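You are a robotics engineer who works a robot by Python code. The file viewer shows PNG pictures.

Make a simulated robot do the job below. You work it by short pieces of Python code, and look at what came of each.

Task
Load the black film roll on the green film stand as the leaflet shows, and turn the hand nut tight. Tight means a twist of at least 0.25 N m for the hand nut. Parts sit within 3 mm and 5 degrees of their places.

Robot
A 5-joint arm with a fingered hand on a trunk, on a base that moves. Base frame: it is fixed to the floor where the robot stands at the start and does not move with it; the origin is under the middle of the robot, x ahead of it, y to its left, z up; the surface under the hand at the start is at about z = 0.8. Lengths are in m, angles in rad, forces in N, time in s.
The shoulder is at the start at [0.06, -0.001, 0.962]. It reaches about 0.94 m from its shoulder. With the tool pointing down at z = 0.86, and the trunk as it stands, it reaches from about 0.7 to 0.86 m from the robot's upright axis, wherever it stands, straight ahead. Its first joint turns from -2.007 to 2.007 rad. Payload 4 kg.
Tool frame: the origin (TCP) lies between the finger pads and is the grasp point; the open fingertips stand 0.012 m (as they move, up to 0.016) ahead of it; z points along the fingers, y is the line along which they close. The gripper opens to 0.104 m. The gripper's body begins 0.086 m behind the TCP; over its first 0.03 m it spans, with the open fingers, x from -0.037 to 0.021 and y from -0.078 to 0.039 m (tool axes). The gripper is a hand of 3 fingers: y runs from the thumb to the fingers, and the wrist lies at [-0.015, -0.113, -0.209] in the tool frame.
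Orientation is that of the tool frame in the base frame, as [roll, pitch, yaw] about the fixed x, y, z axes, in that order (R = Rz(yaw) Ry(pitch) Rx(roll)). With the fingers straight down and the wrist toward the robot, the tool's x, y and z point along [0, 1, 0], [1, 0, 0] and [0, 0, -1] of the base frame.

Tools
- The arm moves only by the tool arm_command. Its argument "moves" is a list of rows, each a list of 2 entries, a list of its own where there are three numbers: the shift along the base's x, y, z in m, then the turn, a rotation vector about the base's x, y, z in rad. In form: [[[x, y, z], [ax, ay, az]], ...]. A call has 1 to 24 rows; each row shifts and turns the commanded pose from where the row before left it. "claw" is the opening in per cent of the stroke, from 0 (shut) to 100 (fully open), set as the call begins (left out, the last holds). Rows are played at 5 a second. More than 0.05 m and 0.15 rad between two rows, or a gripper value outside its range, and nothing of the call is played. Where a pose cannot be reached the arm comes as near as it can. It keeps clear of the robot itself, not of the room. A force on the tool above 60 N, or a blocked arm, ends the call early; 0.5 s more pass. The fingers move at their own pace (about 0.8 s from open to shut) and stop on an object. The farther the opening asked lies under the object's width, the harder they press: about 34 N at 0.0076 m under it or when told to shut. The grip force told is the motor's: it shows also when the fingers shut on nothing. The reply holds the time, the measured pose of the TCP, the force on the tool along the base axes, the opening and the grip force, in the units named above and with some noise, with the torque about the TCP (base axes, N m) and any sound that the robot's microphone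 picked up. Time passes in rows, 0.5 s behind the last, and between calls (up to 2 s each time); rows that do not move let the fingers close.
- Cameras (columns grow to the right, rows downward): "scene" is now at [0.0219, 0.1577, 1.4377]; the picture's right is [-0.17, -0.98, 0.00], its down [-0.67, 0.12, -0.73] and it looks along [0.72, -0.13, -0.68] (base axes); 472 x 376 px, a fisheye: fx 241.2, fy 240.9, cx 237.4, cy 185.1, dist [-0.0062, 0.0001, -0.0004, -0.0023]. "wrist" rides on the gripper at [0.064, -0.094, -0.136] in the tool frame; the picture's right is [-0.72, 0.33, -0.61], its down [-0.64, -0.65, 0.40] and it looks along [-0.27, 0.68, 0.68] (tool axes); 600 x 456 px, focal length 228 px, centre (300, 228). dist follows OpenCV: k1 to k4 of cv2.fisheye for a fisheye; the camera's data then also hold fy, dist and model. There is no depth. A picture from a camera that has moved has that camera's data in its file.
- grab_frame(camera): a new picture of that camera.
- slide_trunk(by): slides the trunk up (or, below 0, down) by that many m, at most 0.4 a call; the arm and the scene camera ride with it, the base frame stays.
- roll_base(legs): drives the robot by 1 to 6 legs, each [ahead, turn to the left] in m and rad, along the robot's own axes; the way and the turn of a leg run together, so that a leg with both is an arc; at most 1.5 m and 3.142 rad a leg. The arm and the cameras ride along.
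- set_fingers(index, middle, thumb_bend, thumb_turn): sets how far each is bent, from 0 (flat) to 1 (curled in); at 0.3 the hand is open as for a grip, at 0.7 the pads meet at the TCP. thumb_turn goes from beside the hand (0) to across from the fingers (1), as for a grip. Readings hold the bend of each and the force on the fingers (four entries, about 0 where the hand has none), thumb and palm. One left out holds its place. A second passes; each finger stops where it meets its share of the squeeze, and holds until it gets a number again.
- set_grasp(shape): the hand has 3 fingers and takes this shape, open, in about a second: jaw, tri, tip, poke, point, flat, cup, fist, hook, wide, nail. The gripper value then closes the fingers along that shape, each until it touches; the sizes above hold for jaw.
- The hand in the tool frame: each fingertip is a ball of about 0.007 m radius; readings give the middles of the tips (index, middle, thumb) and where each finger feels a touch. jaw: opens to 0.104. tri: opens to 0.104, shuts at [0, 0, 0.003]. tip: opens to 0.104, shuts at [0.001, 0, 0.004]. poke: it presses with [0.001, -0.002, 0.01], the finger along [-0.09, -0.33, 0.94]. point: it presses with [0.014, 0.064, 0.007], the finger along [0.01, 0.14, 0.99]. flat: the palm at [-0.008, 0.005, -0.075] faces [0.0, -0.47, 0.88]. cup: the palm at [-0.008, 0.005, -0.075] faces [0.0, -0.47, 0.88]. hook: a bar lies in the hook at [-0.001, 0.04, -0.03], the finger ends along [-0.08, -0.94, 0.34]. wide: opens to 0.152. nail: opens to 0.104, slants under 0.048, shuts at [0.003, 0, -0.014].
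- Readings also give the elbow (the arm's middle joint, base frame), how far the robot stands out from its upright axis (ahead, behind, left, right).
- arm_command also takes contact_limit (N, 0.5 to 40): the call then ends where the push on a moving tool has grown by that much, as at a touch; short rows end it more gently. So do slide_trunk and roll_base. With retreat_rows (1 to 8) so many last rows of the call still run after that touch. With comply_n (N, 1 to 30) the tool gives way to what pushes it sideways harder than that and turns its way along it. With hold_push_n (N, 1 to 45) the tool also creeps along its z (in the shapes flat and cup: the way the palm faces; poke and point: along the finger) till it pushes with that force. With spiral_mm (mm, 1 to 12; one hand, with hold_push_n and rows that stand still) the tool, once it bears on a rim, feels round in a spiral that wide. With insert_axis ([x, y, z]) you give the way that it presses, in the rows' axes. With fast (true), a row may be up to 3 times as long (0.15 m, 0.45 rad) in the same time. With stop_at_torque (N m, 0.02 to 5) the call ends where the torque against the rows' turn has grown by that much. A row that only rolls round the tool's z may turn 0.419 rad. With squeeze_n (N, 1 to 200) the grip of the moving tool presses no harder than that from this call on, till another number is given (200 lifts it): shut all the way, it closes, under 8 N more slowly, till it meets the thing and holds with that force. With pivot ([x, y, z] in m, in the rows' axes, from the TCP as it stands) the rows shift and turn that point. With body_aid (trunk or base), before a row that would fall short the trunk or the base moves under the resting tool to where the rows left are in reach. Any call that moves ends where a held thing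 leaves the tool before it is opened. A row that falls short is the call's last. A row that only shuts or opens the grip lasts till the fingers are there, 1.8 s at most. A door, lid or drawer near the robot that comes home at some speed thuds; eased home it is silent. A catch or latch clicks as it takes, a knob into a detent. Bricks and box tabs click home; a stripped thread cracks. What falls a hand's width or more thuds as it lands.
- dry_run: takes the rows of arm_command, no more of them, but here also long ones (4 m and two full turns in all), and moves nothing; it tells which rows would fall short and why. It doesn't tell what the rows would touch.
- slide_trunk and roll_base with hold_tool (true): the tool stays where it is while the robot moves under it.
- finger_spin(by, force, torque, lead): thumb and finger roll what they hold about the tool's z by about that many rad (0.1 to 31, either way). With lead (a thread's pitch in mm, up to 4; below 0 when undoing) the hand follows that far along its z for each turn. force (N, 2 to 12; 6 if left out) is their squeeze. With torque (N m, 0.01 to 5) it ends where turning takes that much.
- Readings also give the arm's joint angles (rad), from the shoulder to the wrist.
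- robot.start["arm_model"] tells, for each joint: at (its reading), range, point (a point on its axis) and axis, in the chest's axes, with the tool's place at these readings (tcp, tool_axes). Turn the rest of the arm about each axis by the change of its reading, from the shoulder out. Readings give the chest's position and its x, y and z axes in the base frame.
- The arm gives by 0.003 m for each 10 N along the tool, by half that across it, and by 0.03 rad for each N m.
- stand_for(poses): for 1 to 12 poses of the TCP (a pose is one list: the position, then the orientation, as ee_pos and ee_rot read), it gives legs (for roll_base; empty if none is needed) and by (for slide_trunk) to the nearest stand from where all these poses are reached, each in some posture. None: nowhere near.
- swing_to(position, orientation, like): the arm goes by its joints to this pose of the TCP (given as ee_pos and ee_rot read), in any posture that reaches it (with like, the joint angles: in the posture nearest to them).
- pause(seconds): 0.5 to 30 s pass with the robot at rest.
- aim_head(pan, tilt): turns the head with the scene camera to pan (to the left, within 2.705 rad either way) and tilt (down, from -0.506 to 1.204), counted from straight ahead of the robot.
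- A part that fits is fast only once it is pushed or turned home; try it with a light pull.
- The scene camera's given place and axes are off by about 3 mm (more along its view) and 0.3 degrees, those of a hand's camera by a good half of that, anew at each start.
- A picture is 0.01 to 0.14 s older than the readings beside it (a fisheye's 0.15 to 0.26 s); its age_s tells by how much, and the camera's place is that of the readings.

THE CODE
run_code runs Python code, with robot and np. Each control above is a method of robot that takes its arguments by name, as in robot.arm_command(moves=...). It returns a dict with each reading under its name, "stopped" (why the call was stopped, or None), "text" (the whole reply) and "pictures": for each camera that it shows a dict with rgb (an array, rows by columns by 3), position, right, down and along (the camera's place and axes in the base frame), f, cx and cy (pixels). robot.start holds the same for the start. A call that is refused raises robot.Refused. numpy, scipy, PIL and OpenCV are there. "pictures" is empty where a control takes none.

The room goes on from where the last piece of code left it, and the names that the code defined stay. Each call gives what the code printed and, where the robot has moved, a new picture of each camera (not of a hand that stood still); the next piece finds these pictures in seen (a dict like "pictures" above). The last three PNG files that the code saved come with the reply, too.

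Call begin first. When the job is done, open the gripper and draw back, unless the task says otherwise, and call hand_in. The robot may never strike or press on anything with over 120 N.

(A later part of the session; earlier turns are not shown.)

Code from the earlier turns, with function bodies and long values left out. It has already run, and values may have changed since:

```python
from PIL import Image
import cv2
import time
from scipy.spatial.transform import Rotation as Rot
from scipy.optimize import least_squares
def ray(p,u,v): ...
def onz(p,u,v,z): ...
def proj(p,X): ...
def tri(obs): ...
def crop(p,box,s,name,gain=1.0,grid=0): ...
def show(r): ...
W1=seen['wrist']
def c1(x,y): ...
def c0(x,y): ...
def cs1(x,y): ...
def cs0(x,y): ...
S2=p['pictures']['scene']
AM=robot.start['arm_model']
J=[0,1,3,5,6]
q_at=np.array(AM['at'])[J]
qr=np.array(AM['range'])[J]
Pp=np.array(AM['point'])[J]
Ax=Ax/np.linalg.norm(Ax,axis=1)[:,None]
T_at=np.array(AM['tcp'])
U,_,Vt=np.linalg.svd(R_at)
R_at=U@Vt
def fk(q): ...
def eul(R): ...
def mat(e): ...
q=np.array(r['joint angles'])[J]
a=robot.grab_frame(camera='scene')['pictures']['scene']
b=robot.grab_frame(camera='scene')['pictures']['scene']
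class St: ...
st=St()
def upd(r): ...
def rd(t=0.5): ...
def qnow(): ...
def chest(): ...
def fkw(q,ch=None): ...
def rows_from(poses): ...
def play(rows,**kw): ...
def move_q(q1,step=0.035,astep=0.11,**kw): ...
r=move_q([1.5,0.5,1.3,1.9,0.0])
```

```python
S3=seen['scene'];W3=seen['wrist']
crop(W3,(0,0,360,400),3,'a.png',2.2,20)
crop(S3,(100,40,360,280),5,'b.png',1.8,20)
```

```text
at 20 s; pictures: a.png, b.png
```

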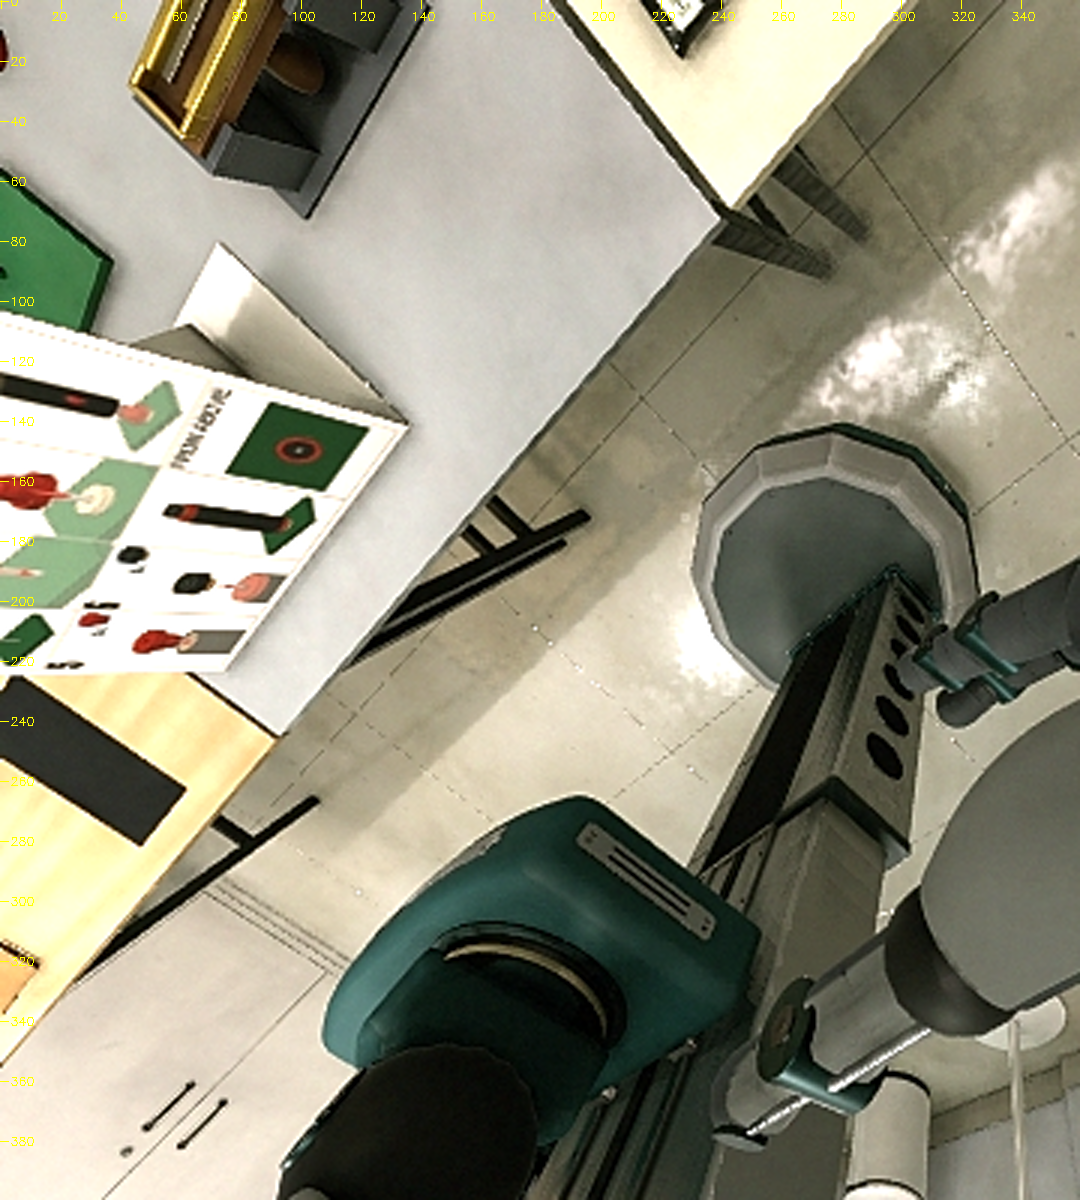

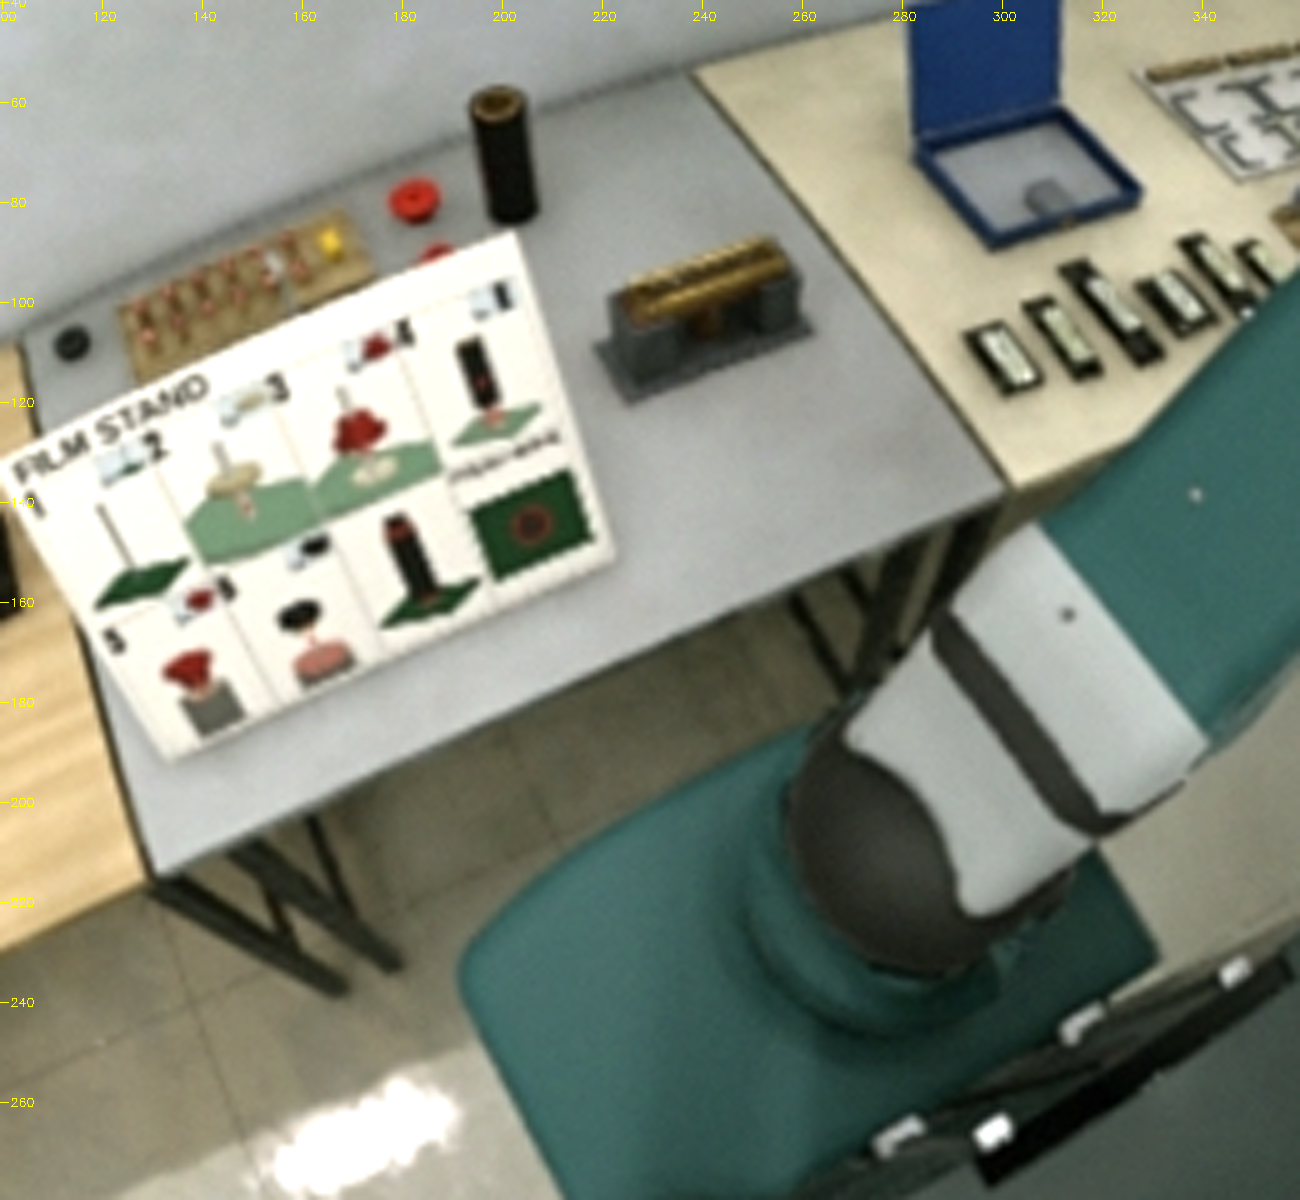

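```python
def c3(x,y): return (x/3-.5,y/3-.5)
def cs3(x,y): return (100+x/5-.5,40+y/5-.5)
for n,uv in dict(legR=(828,272),legR2=(868,232),legL=(588,515),legL2=(565,543)).items(): print(n,onz(W3,*c3(*uv),0))
print('corner R',*tri([(W3,*c3(720,215)),(S3,*cs3(1003,490))]))
print('corner L',*tri([(W3,*c3(282,737)),(S3,*cs3(160,877))]))
print('leaf BR',*tri([(W3,*c3(408,424)),(S3,*cs3(615,556))]))
print('leaf BL',*tri([(W3,*c3(227,670)),(S3,*cs3(168,762))]))
print('plateFR',*tri([(W3,*c3(113,262)),(W1,*c1(768,573))]))
print('foot',*tri([(W3,*c3(220,243)),(W1,*c1(682,941))]))
print('plat',*tri([(W3,*c3(757,935)),(S3,*cs3(1160,958))]))
for z in (1.06,1.1): print([onz(W3,*c3(*uv),z) for uv in [(585,797),(470,850),(325,1030)]])
for z in (0.05,0.2): print([onz(W3,*c3(*uv),z).round(3) for uv in [(692,570),(705,490),(755,440),(835,425),(920,450),(970,520)]])
```

```text
legR [ 0.4114126  -0.34679124  0.        ]
legR2 [ 0.40605846 -0.44396611  0.        ]
legL [0.44709671 0.37822862 0.        ]
legL2 [0.44493352 0.47273359 0.        ]
corner R [ 0.36567162 -0.38342743  0.80244868] [array([0.3, 0.2]), array([-0.1, -0.2])]
corner L [0.38618799 0.41729743 0.81387052] [array([ 0.1, -0. ]), array([-0. , -0.1])]
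leaf BR [ 0.45966589 -0.04103612  0.81494697] [array([-0.4, -0.2]), array([0.1, 0.2])]
leaf BL [0.4721383  0.37445105 0.81750895] [array([-0.8, -0.2]), array([0.2, 0.4])]
plateFR [0.79901418 0.06415343 0.77405892] [array([-20.4, -20.9]), array([-19.5,   9.4])]
foot [ 0.64343564 -0.04870393  0.81475943] [array([0.5, 0.8]), array([ 0.8, -0.4])]
plat [-0.03416949 -0.11853737  1.10865307] [array([1.9, 1.2]), array([-1.5, -1.1])]
[array([ 0.12157183, -0.06863212,  1.06      ]), array([0.15066583, 0.0526507 , 1.06      ]), array([0.11936404, 0.39085355, 1.06      ])]
[array([ 0.12665341, -0.11046735,  1.1       ]), array([ 0.15279221, -0.00150377,  1.1       ]), array([0.12466988, 0.30234633, 1.1       ])]
[array([0.209, 0.269, 0.05 ]), array([0.303, 0.114, 0.05 ]), array([ 0.299, -0.04 ,  0.05 ]), array([ 0.212, -0.18 ,  0.05 ]), array([ 0.067, -0.274,  0.05 ]), array([-0.103, -0.261,  0.05 ])]
[array([0.205, 0.189, 0.2  ]), array([0.289, 0.05 , 0.2  ]), array([ 0.285, -0.087,  0.2  ]), array([ 0.208, -0.212,  0.2  ]), array([ 0.078, -0.296,  0.2  ]), array([-0.074, -0.284,  0.2  ])]
at 20 s; pictures: none, as the robot has not moved
```

```python
S_DOWN=np.pi-np.arctan2(0.60184,0.79862)
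def ik(P,S,roll,ch=None,q0=None):
    def f(x):
        q=[x[0],x[1],x[2],S-x[1]-x[2],roll]
        return fkw(q,ch)[0]-P
    x0=[0,0.6,1.2] if q0 is None else np.clip(q0[:3],qr[:3,0]+1e-3,qr[:3,1]-1e-3)
    s=least_squares(f,x0,bounds=(qr[:3,0],qr[:3,1]),xtol=1e-12,ftol=1e-12)
    x=s.x;q=np.array([x[0],x[1],x[2],S-x[1]-x[2],roll])
    ok=np.linalg.norm(s.fun)<3e-4 and qr[3,0]<q[3]<qr[3,1]
    return q,ok
def flip(tau,sg):
    th=np.arccos(0.79862*np.cos(tau));S=np.pi+th
    return S,sg*np.arccos(-0.60184/0.79862/np.tan(th))
def stdt(tau,sg):
    th=np.arccos(0.79862*np.cos(tau));S=np.pi-th
    return S,sg*np.arccos(min(1,0.60184/0.79862/np.tan(th)))
q,ok=ik(np.array([0.42,0.07,1.2]),S_DOWN,0.0);print(q,ok,fkw(q)[2].round(3))
r=move_q(q);show(r)
r=upd(robot.slide_trunk(by=-0.15));show(r)
r=upd(robot.aim_head(pan=-0.17,tilt=0.8))
```

```text
[-0.15479253 -0.25214271  2.48877865  0.25915562  0.        ] True [[ 6.000e-02 -1.000e-03  1.161e+00]
 [ 6.000e-02 -2.000e-03  1.261e+00]
 [ 1.200e-02 -9.000e-03  1.599e+00]
 [ 3.100e-01  3.800e-02  1.409e+00]
 [ 3.520e-01  4.400e-02  1.353e+00]]
stopped None | clock 24.8 | ee_pos [0.4225, 0.0687, 1.1978] | ee_rot [-3.135, -0.001, 1.72] | force [-0.6, 0.7, 0.3] | torque [-0.02, 0.02, -0.01] | grip_width 0.1037 | gripper_force 0.0 | finger forces [0.0, 0.0, 0.0, 0.1, 0.0, 0.0] | joint angles [-0.15, -0.243, 0.0, 2.485, 0.0, 0.258, 0.002] | robot x, y, heading [-0.0006, -0.0031, -0.003] | chest position [-0.0002, -0.0011, 1.2609] | 
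stopped None | clock 27.2 | ee_pos [0.4226, 0.0699, 1.0476] | ee_rot [-3.135, -0.003, 1.72] | force [0.4, -0.4, -0.2] | torque [0.0, -0.02, 0.02] | grip_width 0.1037 | gripper_force 0.0 | finger forces [0.1, 0.0, 0.0, 0.1, 0.0, 0.1] | joint angles [-0.15, -0.236, 0.0, 2.485, 0.0, 0.251, 0.003] | robot x, y, heading [-0.0006, -0.0031, -0.003] | chest position [-0.0005, -0.0005, 1.1124] |
at 28 s; pictures: scene, wrist
```

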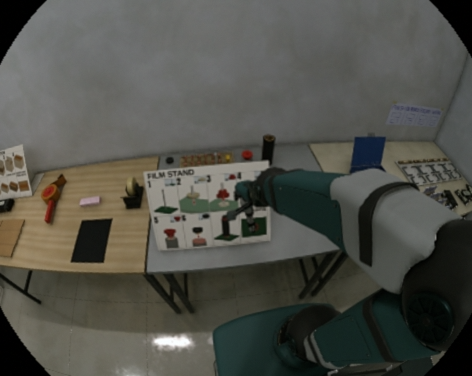

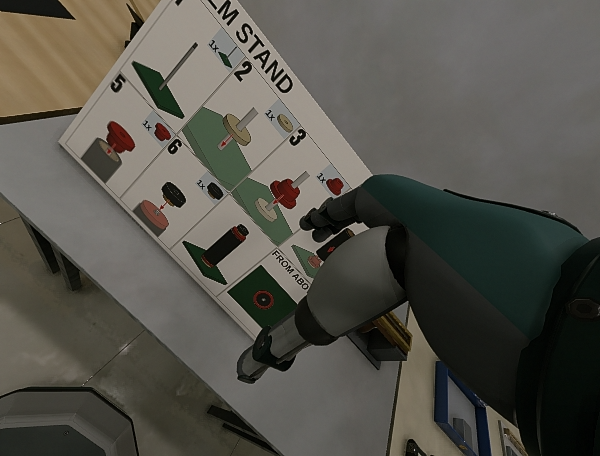

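```python
W4=seen['wrist']
def rect(p,O,ex,ey,w,h,res,gain=1.5):
    xs,ys=np.meshgrid(np.arange(int(w/res))*res,np.arange(int(h/res))*res)
    X=O+xs[...,None]*ex+ys[...,None]*ey
    uv=proj(p,X.reshape(-1,3)).reshape(*xs.shape,2).astype(np.float32)
    return np.clip(cv2.remap(p['rgb'],uv[...,0],uv[...,1],cv2.INTER_CUBIC).astype(float)*gain,0,255).astype(np.uint8)
TL=np.array([0.622,0.372,1.075]);TR=np.array([0.603,-0.045,1.075]);BL=np.array([0.474,0.376,0.815])
ex=(TR-TL)/np.linalg.norm(TR-TL);ey=(BL-TL)/np.linalg.norm(BL-TL)
Image.fromarray(rect(W4,TL-.01*ex-.01*ey,ex,ey,.44,.32,.0003,1.6)).save('a.png')
```

```text
at 28 s; pictures: a.png
```

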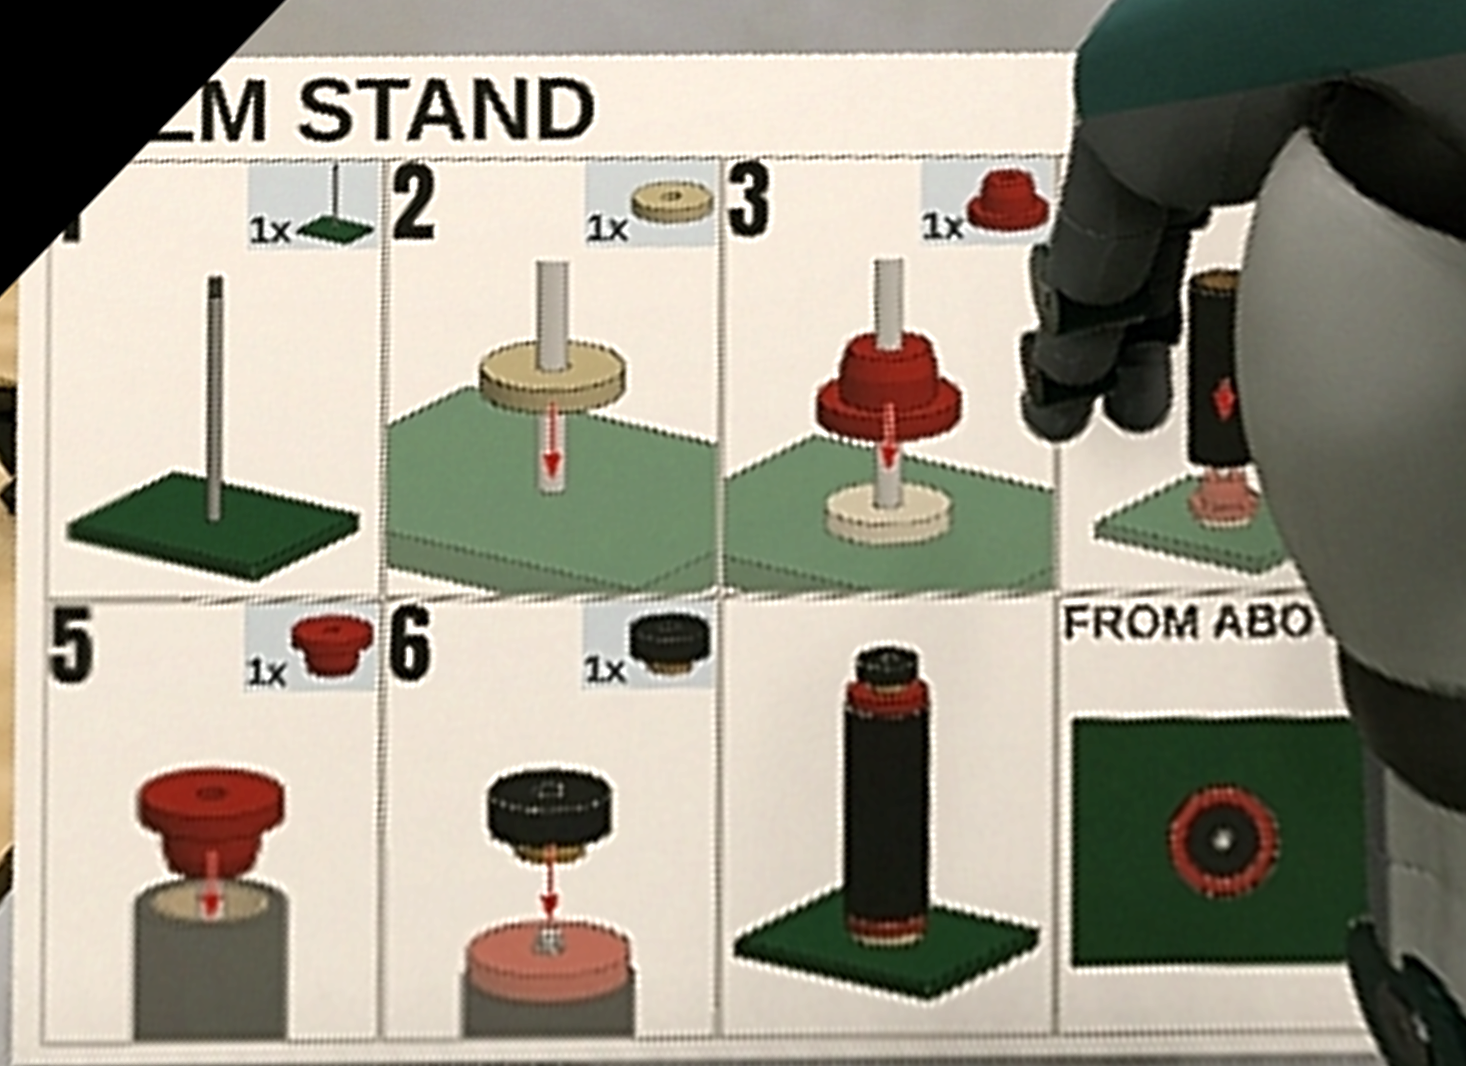

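```python
r=upd(robot.slide_trunk(by=0.28));show(r)
r=upd(robot.roll_base(legs=[[0,0.08]]));show(r)
r=upd(robot.roll_base(legs=[[0.15,0.0]]));show(r)
r=upd(robot.aim_head(pan=0.0,tilt=1.2))
```

```text
stopped None | clock 32.4 | ee_pos [0.4212, 0.0704, 1.3273] | ee_rot [-3.135, -0.003, 1.72] | force [0.7, -0.1, -0.3] | torque [0.0, -0.01, -0.04] | grip_width 0.1037 | gripper_force 0.1 | finger forces [0.1, 0.0, 0.0, 0.1, 0.1, 0.0] | joint angles [-0.152, -0.241, 0.0, 2.485, 0.0, 0.257, 0.003] | robot x, y, heading [-0.0006, -0.0031, -0.003] | chest position [0.0003, 0.0, 1.3911] | 
stopped None | clock 33.5 | ee_pos [0.4148, 0.1031, 1.3283] | ee_rot [-3.137, -0.002, 1.8] | force [-0.6, 0.3, -0.4] | torque [0.0, 0.0, -0.03] | grip_width 0.1037 | gripper_force 0.0 | finger forces [0.1, 0.0, 0.1, 0.1, 0.0, 0.0] | joint angles [-0.15, -0.241, 0.0, 2.485, 0.0, 0.257, 0.003] | robot x, y, heading [-0.0021, 0.0002, 0.079] | chest position [0.0003, 0.0001, 1.3912] | 
stopped None | clock 35.0 | ee_pos [0.5655, 0.116, 1.3294] | ee_rot [-3.138, -0.001, 1.801] | force [-0.8, 1.2, -1.0] | torque [0.0, -0.08, 0.01] | grip_width 0.1037 | gripper_force 0.1 | finger forces [0.1, 0.0, 0.0, 0.0, 0.0, 0.0] | joint angles [-0.15, -0.241, 0.0, 2.485, 0.0, 0.257, 0.003] | robot x, y, heading [0.154, 0.0097, 0.087] | chest position [0.1508, 0.0106, 1.3911] |
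at 36 s; pictures: scene, wrist
```

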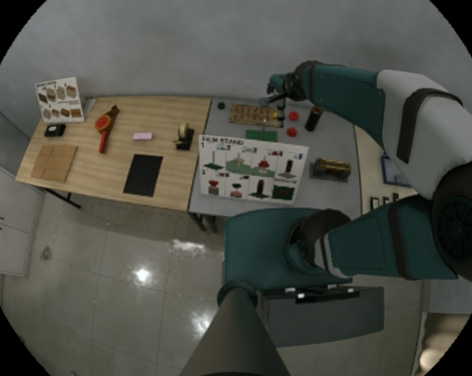

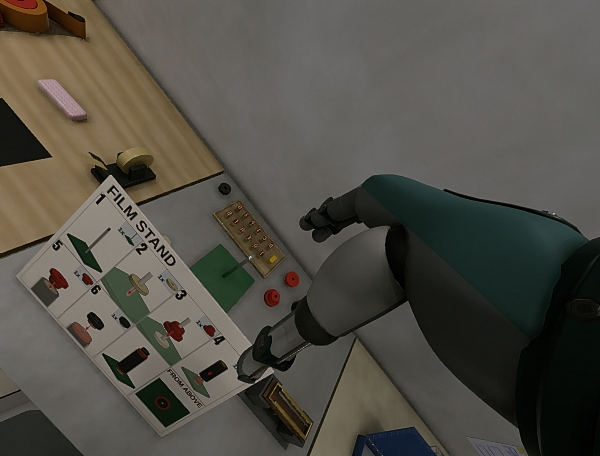

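```python
r=upd(robot.roll_base(legs=[[0.11,0.0]],contact_limit=10));show(r)
r=upd(robot.roll_base(legs=[[0,-0.09]]));show(r)
print(r['chest axes'])
q,ok=ik(np.array([0.80,0.10,1.2]),S_DOWN+0.35,0.0);print(q,ok,fkw(q)[2].round(3))
if ok: r=move_q(q);show(r)
```

```text
stopped None | clock 39.0 | ee_pos [0.6816, 0.1249, 1.3267] | ee_rot [-3.137, -0.001, 1.801] | force [0.0, 0.6, -0.1] | torque [0.0, 0.01, -0.03] | grip_width 0.1037 | gripper_force 0.0 | finger forces [0.1, 0.0, 0.1, 0.0, 0.0, 0.1] | joint angles [-0.15, -0.241, 0.0, 2.485, 0.0, 0.257, 0.003] | robot x, y, heading [0.2652, 0.0245, 0.083] | chest position [0.266, 0.0208, 1.3914] | 
stopped None | clock 40.0 | ee_pos [0.6879, 0.0891, 1.3273] | ee_rot [-3.136, -0.003, 1.711] | force [-0.3, 0.0, -0.3] | torque [0.03, -0.02, 0.02] | grip_width 0.1037 | gripper_force 0.1 | finger forces [0.0, 0.0, 0.0, 0.0, 0.0, 0.0] | joint angles [-0.15, -0.239, 0.0, 2.485, 0.0, 0.255, 0.003] | robot x, y, heading [0.2645, 0.0191, -0.008] | chest position [0.2637, 0.0203, 1.3911] | 
[[1.0, -0.0079, 0.0002], [0.0079, 1.0, -0.0004], [-0.0002, 0.0004, 1.0]]
[-0.14375484  0.46691238  1.95524981  0.42362936  0.        ] True [[0.324 0.02  1.291]
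 [0.324 0.02  1.391]
 [0.508 0.045 1.677]
 [0.767 0.08  1.435]
 [0.788 0.083 1.368]]
stopped None | clock 42.3 | ee_pos [0.8029, 0.1001, 1.2007] | ee_rot [-2.796, 0.001, 1.711] | force [0.1, 0.0, 0.1] | torque [-0.02, 0.04, 0.01] | grip_width 0.1037 | gripper_force 0.1 | finger forces [0.0, 0.0, 0.0, 0.0, 0.0, 0.1] | joint angles [-0.141, 0.466, 0.0, 1.955, 0.0, 0.419, -0.005] | robot x, y, heading [0.2645, 0.0191, -0.006] | chest position [0.265, 0.0217, 1.3905] |
at 42 s; pictures: scene, wrist
```

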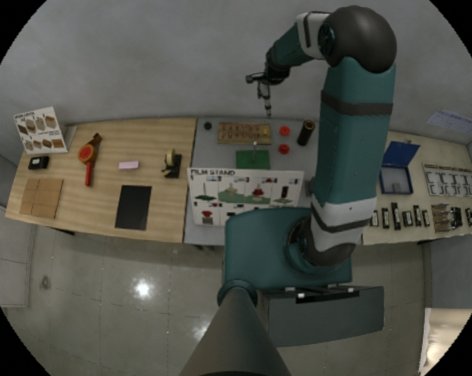

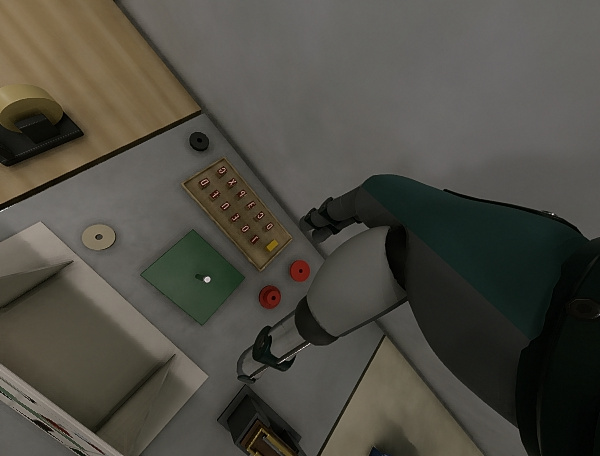

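```python
t0=time.time()
E=[];Q=[];C=[];CA=[];CH=[]
for i in range(8):
    r=rd();E.append(r['ee_pos']+r['ee_rot']);Q.append(r['joint angles']);CH.append(r['chest position'])
    p=robot.grab_frame(camera='wrist')['pictures']['wrist'];C.append(np.r_[p['position'],p['along'],p['right']])
print(time.time()-t0)
np.set_printoptions(precision=4,suppress=True,linewidth=160)
print(np.array(E));print(np.array(Q));print(np.array(C));print(np.array(CH))
print(fkw(qnow())[0],eul(fkw(qnow())[1]))
```

```text
15.419463634490967
[[ 0.8029  0.1     1.2009 -2.796   0.001   1.711 ]
 [ 0.8028  0.1     1.2009 -2.796   0.001   1.711 ]
 [ 0.8028  0.1     1.201  -2.796   0.001   1.711 ]
 [ 0.8028  0.1     1.201  -2.796   0.001   1.711 ]
 [ 0.8028  0.1     1.2009 -2.796   0.001   1.711 ]
 [ 0.8028  0.1     1.2009 -2.796   0.001   1.711 ]
 [ 0.8028  0.1     1.2009 -2.796   0.001   1.711 ]
 [ 0.8028  0.1     1.2009 -2.796   0.001   1.711 ]]
[[-0.141  0.466  0.     1.955  0.     0.419 -0.005]
 [-0.141  0.466  0.     1.955  0.     0.419 -0.005]
 [-0.141  0.466  0.     1.955  0.     0.419 -0.005]
 [-0.141  0.466  0.     1.955  0.     0.419 -0.005]
 [-0.141  0.466  0.     1.955  0.     0.419 -0.005]
 [-0.141  0.466  0.     1.955  0.     0.419 -0.005]
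 [-0.141  0.466  0.     1.955  0.     0.419 -0.005]
 [-0.141  0.466  0.     1.955  0.     0.419 -0.005]]
[[ 0.7514  0.1575  1.3596  0.4472 -0.2108 -0.8693  0.6095 -0.6395  0.4686]
 [ 0.7513  0.1575  1.3597  0.4472 -0.2108 -0.8693  0.6094 -0.6395  0.4686]
 [ 0.7512  0.1575  1.3597  0.4473 -0.2108 -0.8693  0.6094 -0.6395  0.4686]
 [ 0.7512  0.1575  1.3597  0.4473 -0.2108 -0.8693  0.6094 -0.6395  0.4686]
 [ 0.7512  0.1575  1.3597  0.4473 -0.2108 -0.8693  0.6094 -0.6395  0.4686]
 [ 0.7513  0.1575  1.3597  0.4473 -0.2108 -0.8693  0.6094 -0.6395  0.4686]
 [ 0.7512  0.1575  1.3596  0.4473 -0.2108 -0.8693  0.6094 -0.6395  0.4686]
 [ 0.7512  0.1575  1.3597  0.4472 -0.2108 -0.8693  0.6094 -0.6395  0.4686]]
[[0.2648 0.0217 1.3905]
 [0.2647 0.0216 1.3905]
 [0.2647 0.0216 1.3905]
 [0.2647 0.0216 1.3905]
 [0.2647 0.0216 1.3905]
 [0.2647 0.0216 1.3905]
 [0.2647 0.0216 1.3905]
 [0.2647 0.0216 1.3905]]
[0.8024 0.1006 1.2   ] [-2.7974  0.0015  1.7098]
at 46 s; pictures: scene, wrist
```

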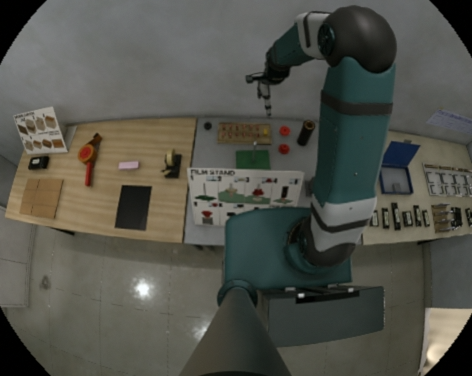

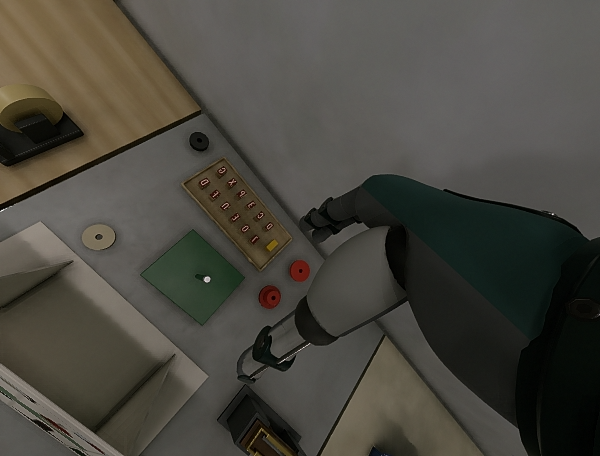

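```python
def snap(n=1,cam='wrist'):
    r=rd();ims=[]
    for i in range(n):
        p=robot.grab_frame(camera=cam)['pictures'][cam];ims.append(p['rgb'].astype(float))
    p=dict(p);p['rgb']=np.mean(ims,0).round().astype(np.uint8)
    p['ee']=np.array(r['ee_pos']);p['R']=mat(r['ee_rot']);p['q']=qnow();p['tips']=np.array(r['fingertips']);p['ch']=chest()
    return p
V=[snap(2)]
print('gusset L',onz(V[0],73,261,.815),'R',onz(V[0],175,354,.815),'foot',onz(V[0],41,221,.815),onz(V[0],208,377,.815))
print('wall',onz(V[0],204,113,.81),onz(V[0],383,335,.81))
HAND=[((-0.015,-0.113,-0.209),.05),((-0.015,-0.092,-0.181),.045),((-0.015,-0.071,-0.153),.042),((-0.01,-0.04,-0.115),.038),((-0.008,0.0,-0.09),.033),((-0.005,0.03,-0.065),.027),((0.064,-0.094,-0.136),.03),((0.03,-0.09,-0.145),.025),((0,-0.052,-0.075),.022),((0,-0.055,-0.035),.014),((0,0.052,-0.03),.02)]
def spheres(q,ch=None):
    p,R,pts=fkw(q,ch);out=[(p+R@np.array(c),r_,'h%d'%i) for i,(c,r_) in enumerate(HAND)]
    for s in np.linspace(0,1,10):
        out.append((pts[1]+(pts[2]-pts[1])*s,.062,'up'));out.append((pts[2]+(pts[3]-pts[2])*s,.06-.01*s,'fore'))
    return out
LTL=np.array([0.624,0.375,1.075]);LTR=np.array([0.604,-0.046,1.075]);LBL=np.array([0.474,0.378,0.815])
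lx=LTR-LTL;ly=LBL-LTL
def d_leaf(X):
    a=np.clip((X-LTL)@lx/(lx@lx),0,1);b=np.clip((X-LTL)@ly/(ly@ly),0,1)
    return np.linalg.norm(X-(LTL+a*lx+b*ly))-.005
def d_seg(X,a,b):
    a=np.array(a);b=np.array(b);t=np.clip((X-a)@(b-a)/((b-a)@(b-a)),0,1);return np.linalg.norm(X-a-t*(b-a))
OBS={'leaf':d_leaf,'wall':lambda X:1.03+0.025*X[1]-X[0],'table':lambda X:X[2]-.812,
 'rod':lambda X:d_seg(X,(.763,.12,.82),(.763,.12,1.0))-.005,'roll':lambda X:d_seg(X,(.891,-.137,.82),(.891,-.137,.945))-.028}
def clear(q,ch=None,skip=()):
    sp=spheres(q,ch);out={}
    for k,f in OBS.items():
        if k in skip: continue
        d,n=min((f(c)-r_,n) for c,r_,n in sp);out[k]=(round(float(d),3),n)
    return out
def path_clear(q0,q1,ch=None,skip=(),n=20):
    out={}
    for s in np.linspace(0,1,n):
        for k,v in clear(q0+(np.array(q1)-q0)*s,ch,skip).items():
            if k not in out or v[0]<out[k][0]: out[k]=v
    return out
def go(P,S,roll,m=0.02,skip=(),**kw):
    q,ok=ik(np.array(P,float),S,roll,q0=qnow());c=path_clear(qnow(),q,skip=skip)
    if not ok or min(v[0] for v in c.values())<m: raise Exception(f'no go {ok} {q} {c}')
    return move_q(q,**kw)
for P,S,ro in [((.80,.1,1.08),S_DOWN+.2,0),((.88,.25,1.0),S_DOWN+.1,0),((.92,-.06,1.03),S_DOWN+.1,0),((.8,.25,1.1),S_DOWN+.5,0)]:
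    q,ok=ik(np.array(P),S,ro);print(q,ok,clear(q))
```

```text
gusset L [0.6492 0.2855 0.815 ] R [0.6394 0.0369 0.815 ] foot [0.6634 0.3676 0.815 ] [ 0.6448 -0.047   0.815 ]
wall [1.0414 0.398  0.81  ] [ 1.0087 -0.4053  0.81  ]
[-0.1401  0.7062  2.0648 -0.0752  0.    ] True {'leaf': (0.132, 'h9'), 'wall': (0.156, 'h10'), 'table': (0.267, 'h10'), 'rod': (0.109, 'h9'), 'roll': (0.243, 'h10')}
[-0.3728  1.0734  1.6034 -0.081   0.    ] True {'leaf': (0.142, 'h6'), 'wall': (0.086, 'h10'), 'table': (0.193, 'h10'), 'rod': (0.118, 'h9'), 'roll': (0.342, 'h3')}
[ 0.1536  0.9996  1.6417 -0.0454  0.    ] True {'leaf': (0.228, 'fore'), 'wall': (0.034, 'h10'), 'table': (0.223, 'h10'), 'rod': (0.187, 'h6'), 'roll': (0.106, 'h10')}
[-0.4271  0.8348  1.6291  0.532   0.    ] True {'leaf': (0.155, 'h9'), 'wall': (0.155, 'h5'), 'table': (0.269, 'h10'), 'rod': (0.177, 'h9'), 'roll': (0.394, 'h10')}
at 47 s; pictures: scene, wrist
```

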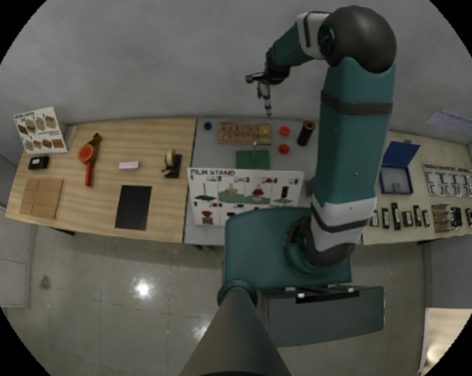

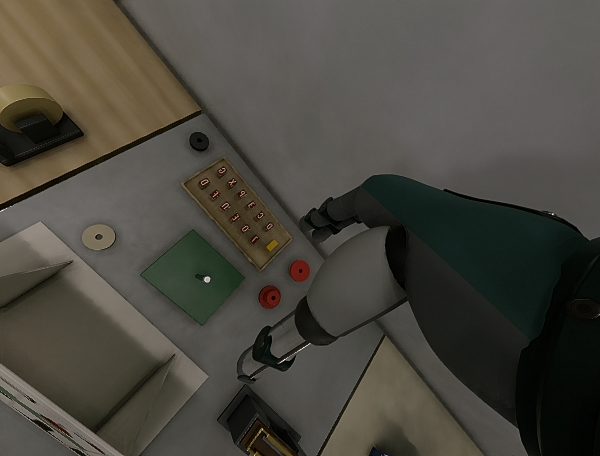

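```python
OBS['wall']=lambda X:1.024+0.04*X[1]-X[0]
r=go((.76,.08,1.07),S_DOWN+.05,0);show(r);V.append(snap(3))
r=go((.80,.25,1.08),S_DOWN+.5,0);show(r);V.append(snap(3))
r=go((.90,.26,0.93),S_DOWN+.1,0);show(r);V.append(snap(3))
for i,n in zip((1,2,3),'abc'): crop(V[i],(0,0,450,456),2,n+'.png',1.5,50)
```

```text
stopped None | clock 48.5 | ee_pos [0.7597, 0.0811, 1.0687] | ee_rot [-3.084, -0.003, 1.669] | force [-0.3, 0.6, 0.8] | torque [-0.02, 0.03, 0.03] | grip_width 0.1037 | gripper_force 0.0 | finger forces [0.0, 0.0, 0.1, 0.1, 0.1, 0.0] | joint angles [-0.11, 0.689, 0.0, 2.295, 0.0, -0.431, 0.005] | robot x, y, heading [0.2645, 0.0191, -0.006] | chest position [0.2646, 0.0215, 1.3905] | 
stopped None | clock 50.7 | ee_pos [0.7994, 0.2508, 1.0808] | ee_rot [-2.644, 0.001, 1.992] | force [1.1, -0.6, 0.0] | torque [0.01, -0.01, -0.02] | grip_width 0.1037 | gripper_force 0.1 | finger forces [0.0, 0.0, 0.0, 0.1, 0.0, 0.1] | joint angles [-0.428, 0.874, 0.0, 1.623, 0.0, 0.496, -0.002] | robot x, y, heading [0.2645, 0.0191, -0.006] | chest position [0.2647, 0.0218, 1.3905] | 
stopped None | clock 52.9 | ee_pos [0.8998, 0.2584, 0.9292] | ee_rot [-3.035, 0.0, 1.937] | force [0.3, 0.7, -0.3] | torque [0.03, 0.0, 0.02] | grip_width 0.1037 | gripper_force 0.1 | finger forces [0.0, 0.1, 0.0, 0.0, 0.1, 0.1] | joint angles [-0.374, 1.292, 0.0, 1.372, 0.0, -0.061, 0.0] | robot x, y, heading [0.2645, 0.0191, -0.006] | chest position [0.2643, 0.0213, 1.3893] |
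at 53 s; pictures: scene, wrist, a.png, b.png, c.png
```

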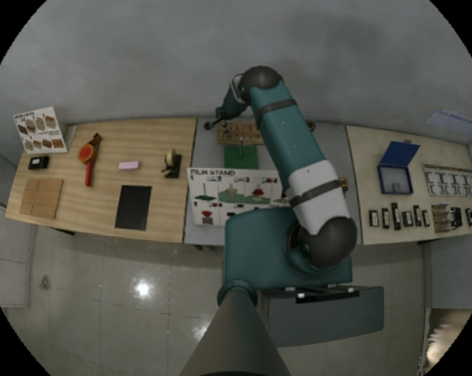

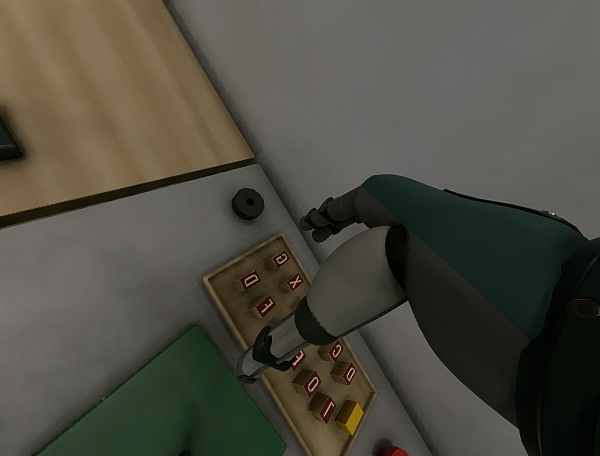

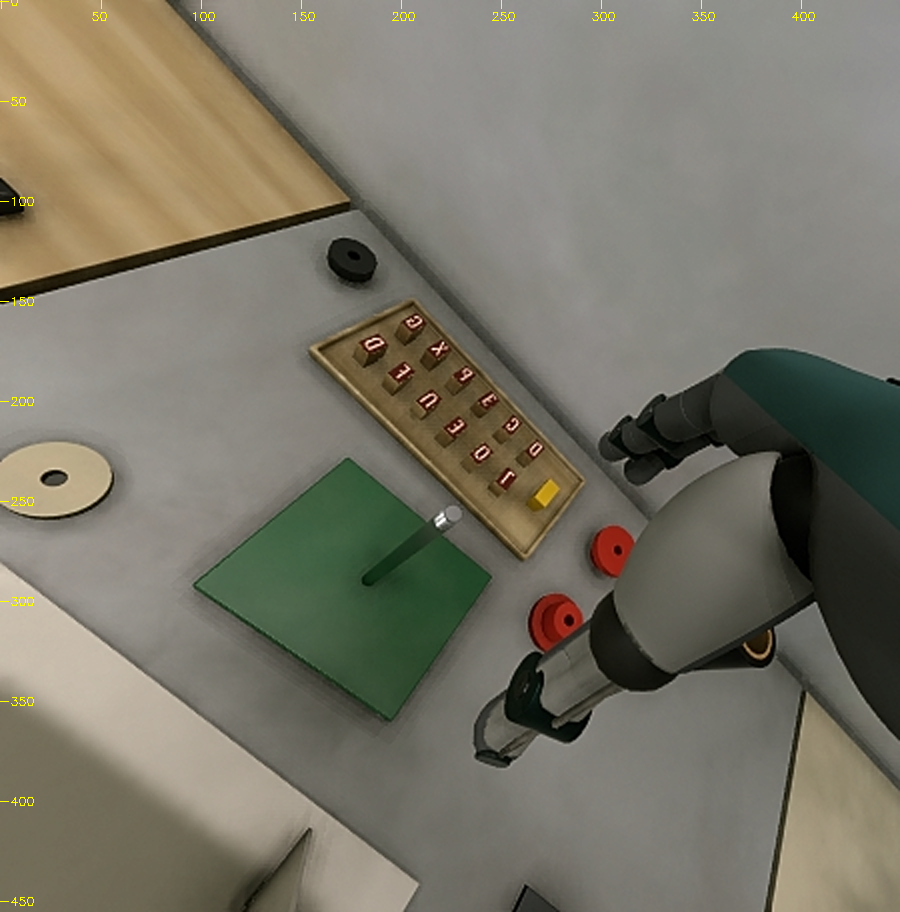

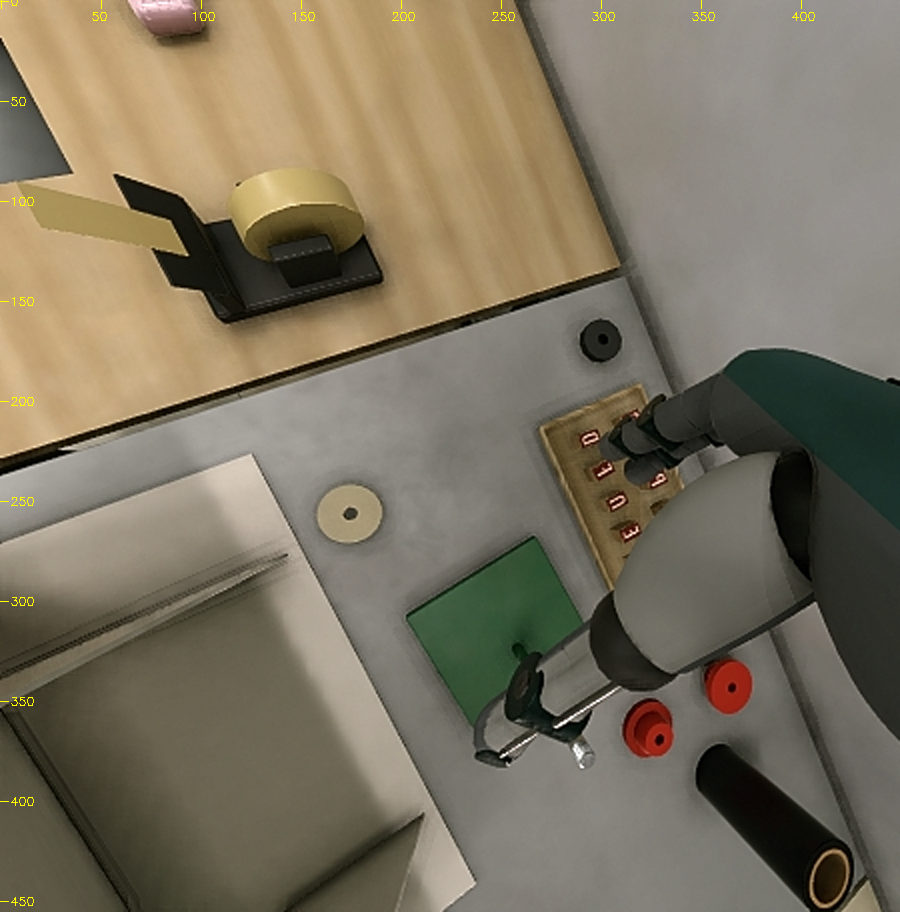

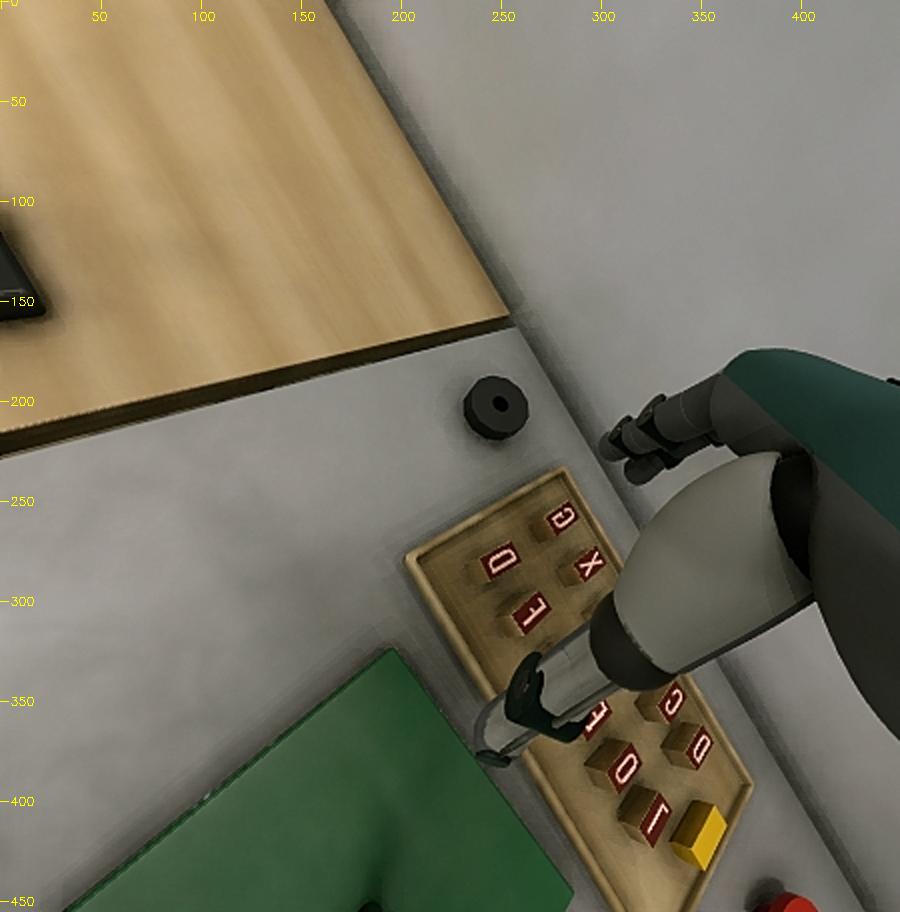

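```python
r=go((.88,.22,1.08),S_DOWN+.1,0);
r=go((.89,-.04,1.06),S_DOWN+.25,0);show(r);V.append(snap(3))
r=go((.85,-.10,1.02),S_DOWN+.0,0);show(r);V.append(snap(3))
for i,n in zip((4,5),'ab'): crop(V[i],(0,0,450,456),2,n+'.png',1.5,50)
for tau in (5.2,15,25,30):
  for sg in (1,-1):
    S,ro=flip(np.radians(tau),sg)
    for zc in (1.39,1.30,1.22):
        ch=(np.array([.2646,.0215,zc]),chest()[1])
        for P in [(.70,.293,.822),(.763,.12,.83),(.763,.12,1.02)]:
            q,ok=ik(np.array(P),S,ro,ch);R=fkw(q,ch)[1]
            if zc==1.30: print(tau,sg,zc,P,ok,q.round(2),'xz',R[2,0].round(2),'y az',np.degrees(np.arctan2(R[1,1],R[0,1])).round(),{k:v for k,v in clear(q,ch).items() if k in('leaf','wall','rod')})
```

```text
stopped None | clock 57.4 | ee_pos [0.8892, -0.0419, 1.0635] | ee_rot [-2.888, 0.003, 1.442] | force [-0.5, 0.7, 0.7] | torque [0.01, 0.0, 0.02] | grip_width 0.1037 | gripper_force 0.1 | finger forces [0.0, 0.0, 0.0, 0.1, 0.0, 0.1] | joint angles [0.129, 0.897, 0.0, 1.676, 0.0, 0.178, -0.007] | robot x, y, heading [0.2645, 0.0191, -0.006] | chest position [0.2646, 0.0214, 1.3893] | 
stopped None | clock 59.0 | ee_pos [0.848, -0.1005, 1.018] | ee_rot [3.138, -0.001, 1.314] | force [0.2, 1.2, -0.3] | torque [0.03, 0.01, 0.0] | grip_width 0.1037 | gripper_force 0.2 | finger forces [0.0, 0.1, 0.1, 0.0, 0.0, 0.0] | joint angles [0.248, 0.939, 0.0, 1.943, 0.0, -0.387, 0.003] | robot x, y, heading [0.2645, 0.0191, -0.006] | chest position [0.2646, 0.0209, 1.3893] | 
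5.2 1 1.3 (0.7, 0.293, 0.822) True [-0.65  1.46  1.06  1.27  2.99] xz -0.09 y az -136.0 {'leaf': (0.051, 'fore'), 'wall': (0.186, 'h6'), 'rod': (0.141, 'h5')}
5.2 1 1.3 (0.763, 0.12, 0.83) True [-0.25  1.41  1.17  1.22  2.99] xz -0.09 y az -159.0 {'leaf': (0.123, 'fore'), 'wall': (0.11, 'fore'), 'rod': (-0.038, 'h4')}
5.2 1 1.3 (0.763, 0.12, 1.02) True [-0.25  0.95  1.46  1.39  2.99] xz -0.09 y az -159.0 {'leaf': (0.082, 'h10'), 'wall': (0.11, 'fore'), 'rod': (0.047, 'h10')}
5.2 -1 1.3 (0.7, 0.293, 0.822) True [-0.68  1.48  1.03  1.28 -2.99] xz 0.09 y az -148.0 {'leaf': (0.044, 'fore'), 'wall': (0.199, 'h6'), 'rod': (0.149, 'h6')}
5.2 -1 1.3 (0.763, 0.12, 0.83) True [-0.27  1.42  1.14  1.23 -2.99] xz 0.09 y az -172.0 {'leaf': (0.119, 'fore'), 'wall': (0.11, 'fore'), 'rod': (-0.022, 'h4')}
5.2 -1 1.3 (0.763, 0.12, 1.02) True [-0.27  0.96  1.44  1.39 -2.99] xz 0.09 y az -172.0 {'leaf': (0.078, 'h10'), 'wall': (0.11, 'fore'), 'rod': (0.047, 'h10')}
15 1 1.3 (0.7, 0.293, 0.822) True [-0.63  1.49  1.01  1.33  2.72] xz -0.26 y az -125.0 {'leaf': (0.054, 'fore'), 'wall': (0.173, 'h6'), 'rod': (0.126, 'h5')}
15 1 1.3 (0.763, 0.12, 0.83) True [-0.23  1.43  1.12  1.28  2.72] xz -0.26 y az -148.0 {'leaf': (0.123, 'fore'), 'wall': (0.099, 'fore'), 'rod': (-0.022, 'h4')}
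15 1 1.3 (0.763, 0.12, 1.02) True [-0.23  0.97  1.42  1.44  2.72] xz -0.26 y az -148.0 {'leaf': (0.09, 'h10'), 'wall': (0.099, 'fore'), 'rod': (0.047, 'h10')}
15 -1 1.3 (0.7, 0.293, 0.822) True [-0.69  1.54  0.92  1.37 -2.72] xz 0.26 y az -160.0 {'leaf': (0.034, 'fore'), 'wall': (0.207, 'fore'), 'rod': (0.149, 'h6')}
15 -1 1.3 (0.763, 0.12, 0.83) True [-0.29  1.48  1.04  1.31 -2.72] xz 0.26 y az 177.0 {'leaf': (0.112, 'fore'), 'wall': (0.102, 'fore'), 'rod': (-0.007, 'h4')}
15 -1 1.3 (0.763, 0.12, 1.02) True [-0.29  1.01  1.37  1.45 -2.72] xz 0.26 y az 177.0 {'leaf': (0.077, 'h10'), 'wall': (0.102, 'fore'), 'rod': (0.047, 'h10')}
25 1 1.3 (0.7, 0.293, 0.822) True [-0.61  1.57  0.86  1.47  2.48] xz -0.42 y az -116.0 {'leaf': (0.051, 'fore'), 'wall': (0.162, 'h6'), 'rod': (0.115, 'h5')}
25 1 1.3 (0.763, 0.12, 0.83) True [-0.21  1.5   0.99  1.41  2.48] xz -0.42 y az -139.0 {'leaf': (0.116, 'fore'), 'wall': (0.082, 'fore'), 'rod': (-0.007, 'h4')}
25 1 1.3 (0.763, 0.12, 1.02) True [-0.21  1.03  1.34  1.54  2.48] xz -0.42 y az -139.0 {'leaf': (0.1, 'h10'), 'wall': (0.082, 'fore'), 'rod': (0.046, 'h10')}
25 -1 1.3 (0.7, 0.293, 0.822) True [-0.71  1.67  0.69  1.55 -2.48] xz 0.42 y az -169.0 {'leaf': (0.016, 'fore'), 'wall': (0.198, 'fore'), 'rod': (0.157, 'h6')}
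25 -1 1.3 (0.763, 0.12, 0.83) True [-0.3   1.58  0.86  1.47 -2.48] xz 0.42 y az 168.0 {'leaf': (0.094, 'fore'), 'wall': (0.086, 'fore'), 'rod': (0.007, 'h4')}
25 -1 1.3 (0.763, 0.12, 1.02) True [-0.3   1.09  1.26  1.56 -2.48] xz 0.42 y az 168.0 {'leaf': (0.081, 'h10'), 'wall': (0.086, 'fore'), 'rod': (0.046, 'h10')}
30 1 1.3 (0.7, 0.293, 0.822) True [-0.6   1.64  0.74  1.57  2.38] xz -0.5 y az -112.0 {'leaf': (0.044, 'fore'), 'wall': (0.158, 'h6'), 'rod': (0.111, 'h5')}
30 1 1.3 (0.763, 0.12, 0.83) True [-0.2   1.55  0.9   1.5   2.38] xz -0.5 y az -135.0 {'leaf': (0.109, 'fore'), 'wall': (0.071, 'fore'), 'rod': (0.0, 'h4')}
30 1 1.3 (0.763, 0.12, 1.02) True [-0.2   1.07  1.28  1.6   2.38] xz -0.5 y az -135.0 {'leaf': (0.105, 'h10'), 'wall': (0.071, 'fore'), 'rod': (0.046, 'h10')}
30 -1 1.3 (0.7, 0.293, 0.822) True [-0.71  1.79  0.47  1.69 -2.38] xz 0.5 y az -173.0 {'leaf': (-0.004, 'fore'), 'wall': (0.192, 'fore'), 'rod': (0.164, 'h6')}
30 -1 1.3 (0.763, 0.12, 0.83) True [-0.31  1.66  0.72  1.57 -2.38] xz 0.5 y az 164.0 {'leaf': (0.077, 'fore'), 'wall': (0.077, 'fore'), 'rod': (0.014, 'h4')}
30 -1 1.3 (0.763, 0.12, 1.02) True [-0.31  1.14  1.19  1.62 -2.38] xz 0.5 y az 164.0 {'leaf': (0.083, 'h10'), 'wall': (0.077, 'fore'), 'rod': (0.046, 'h10')}
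at 59 s; pictures: scene, wrist, a.png, b.png
```

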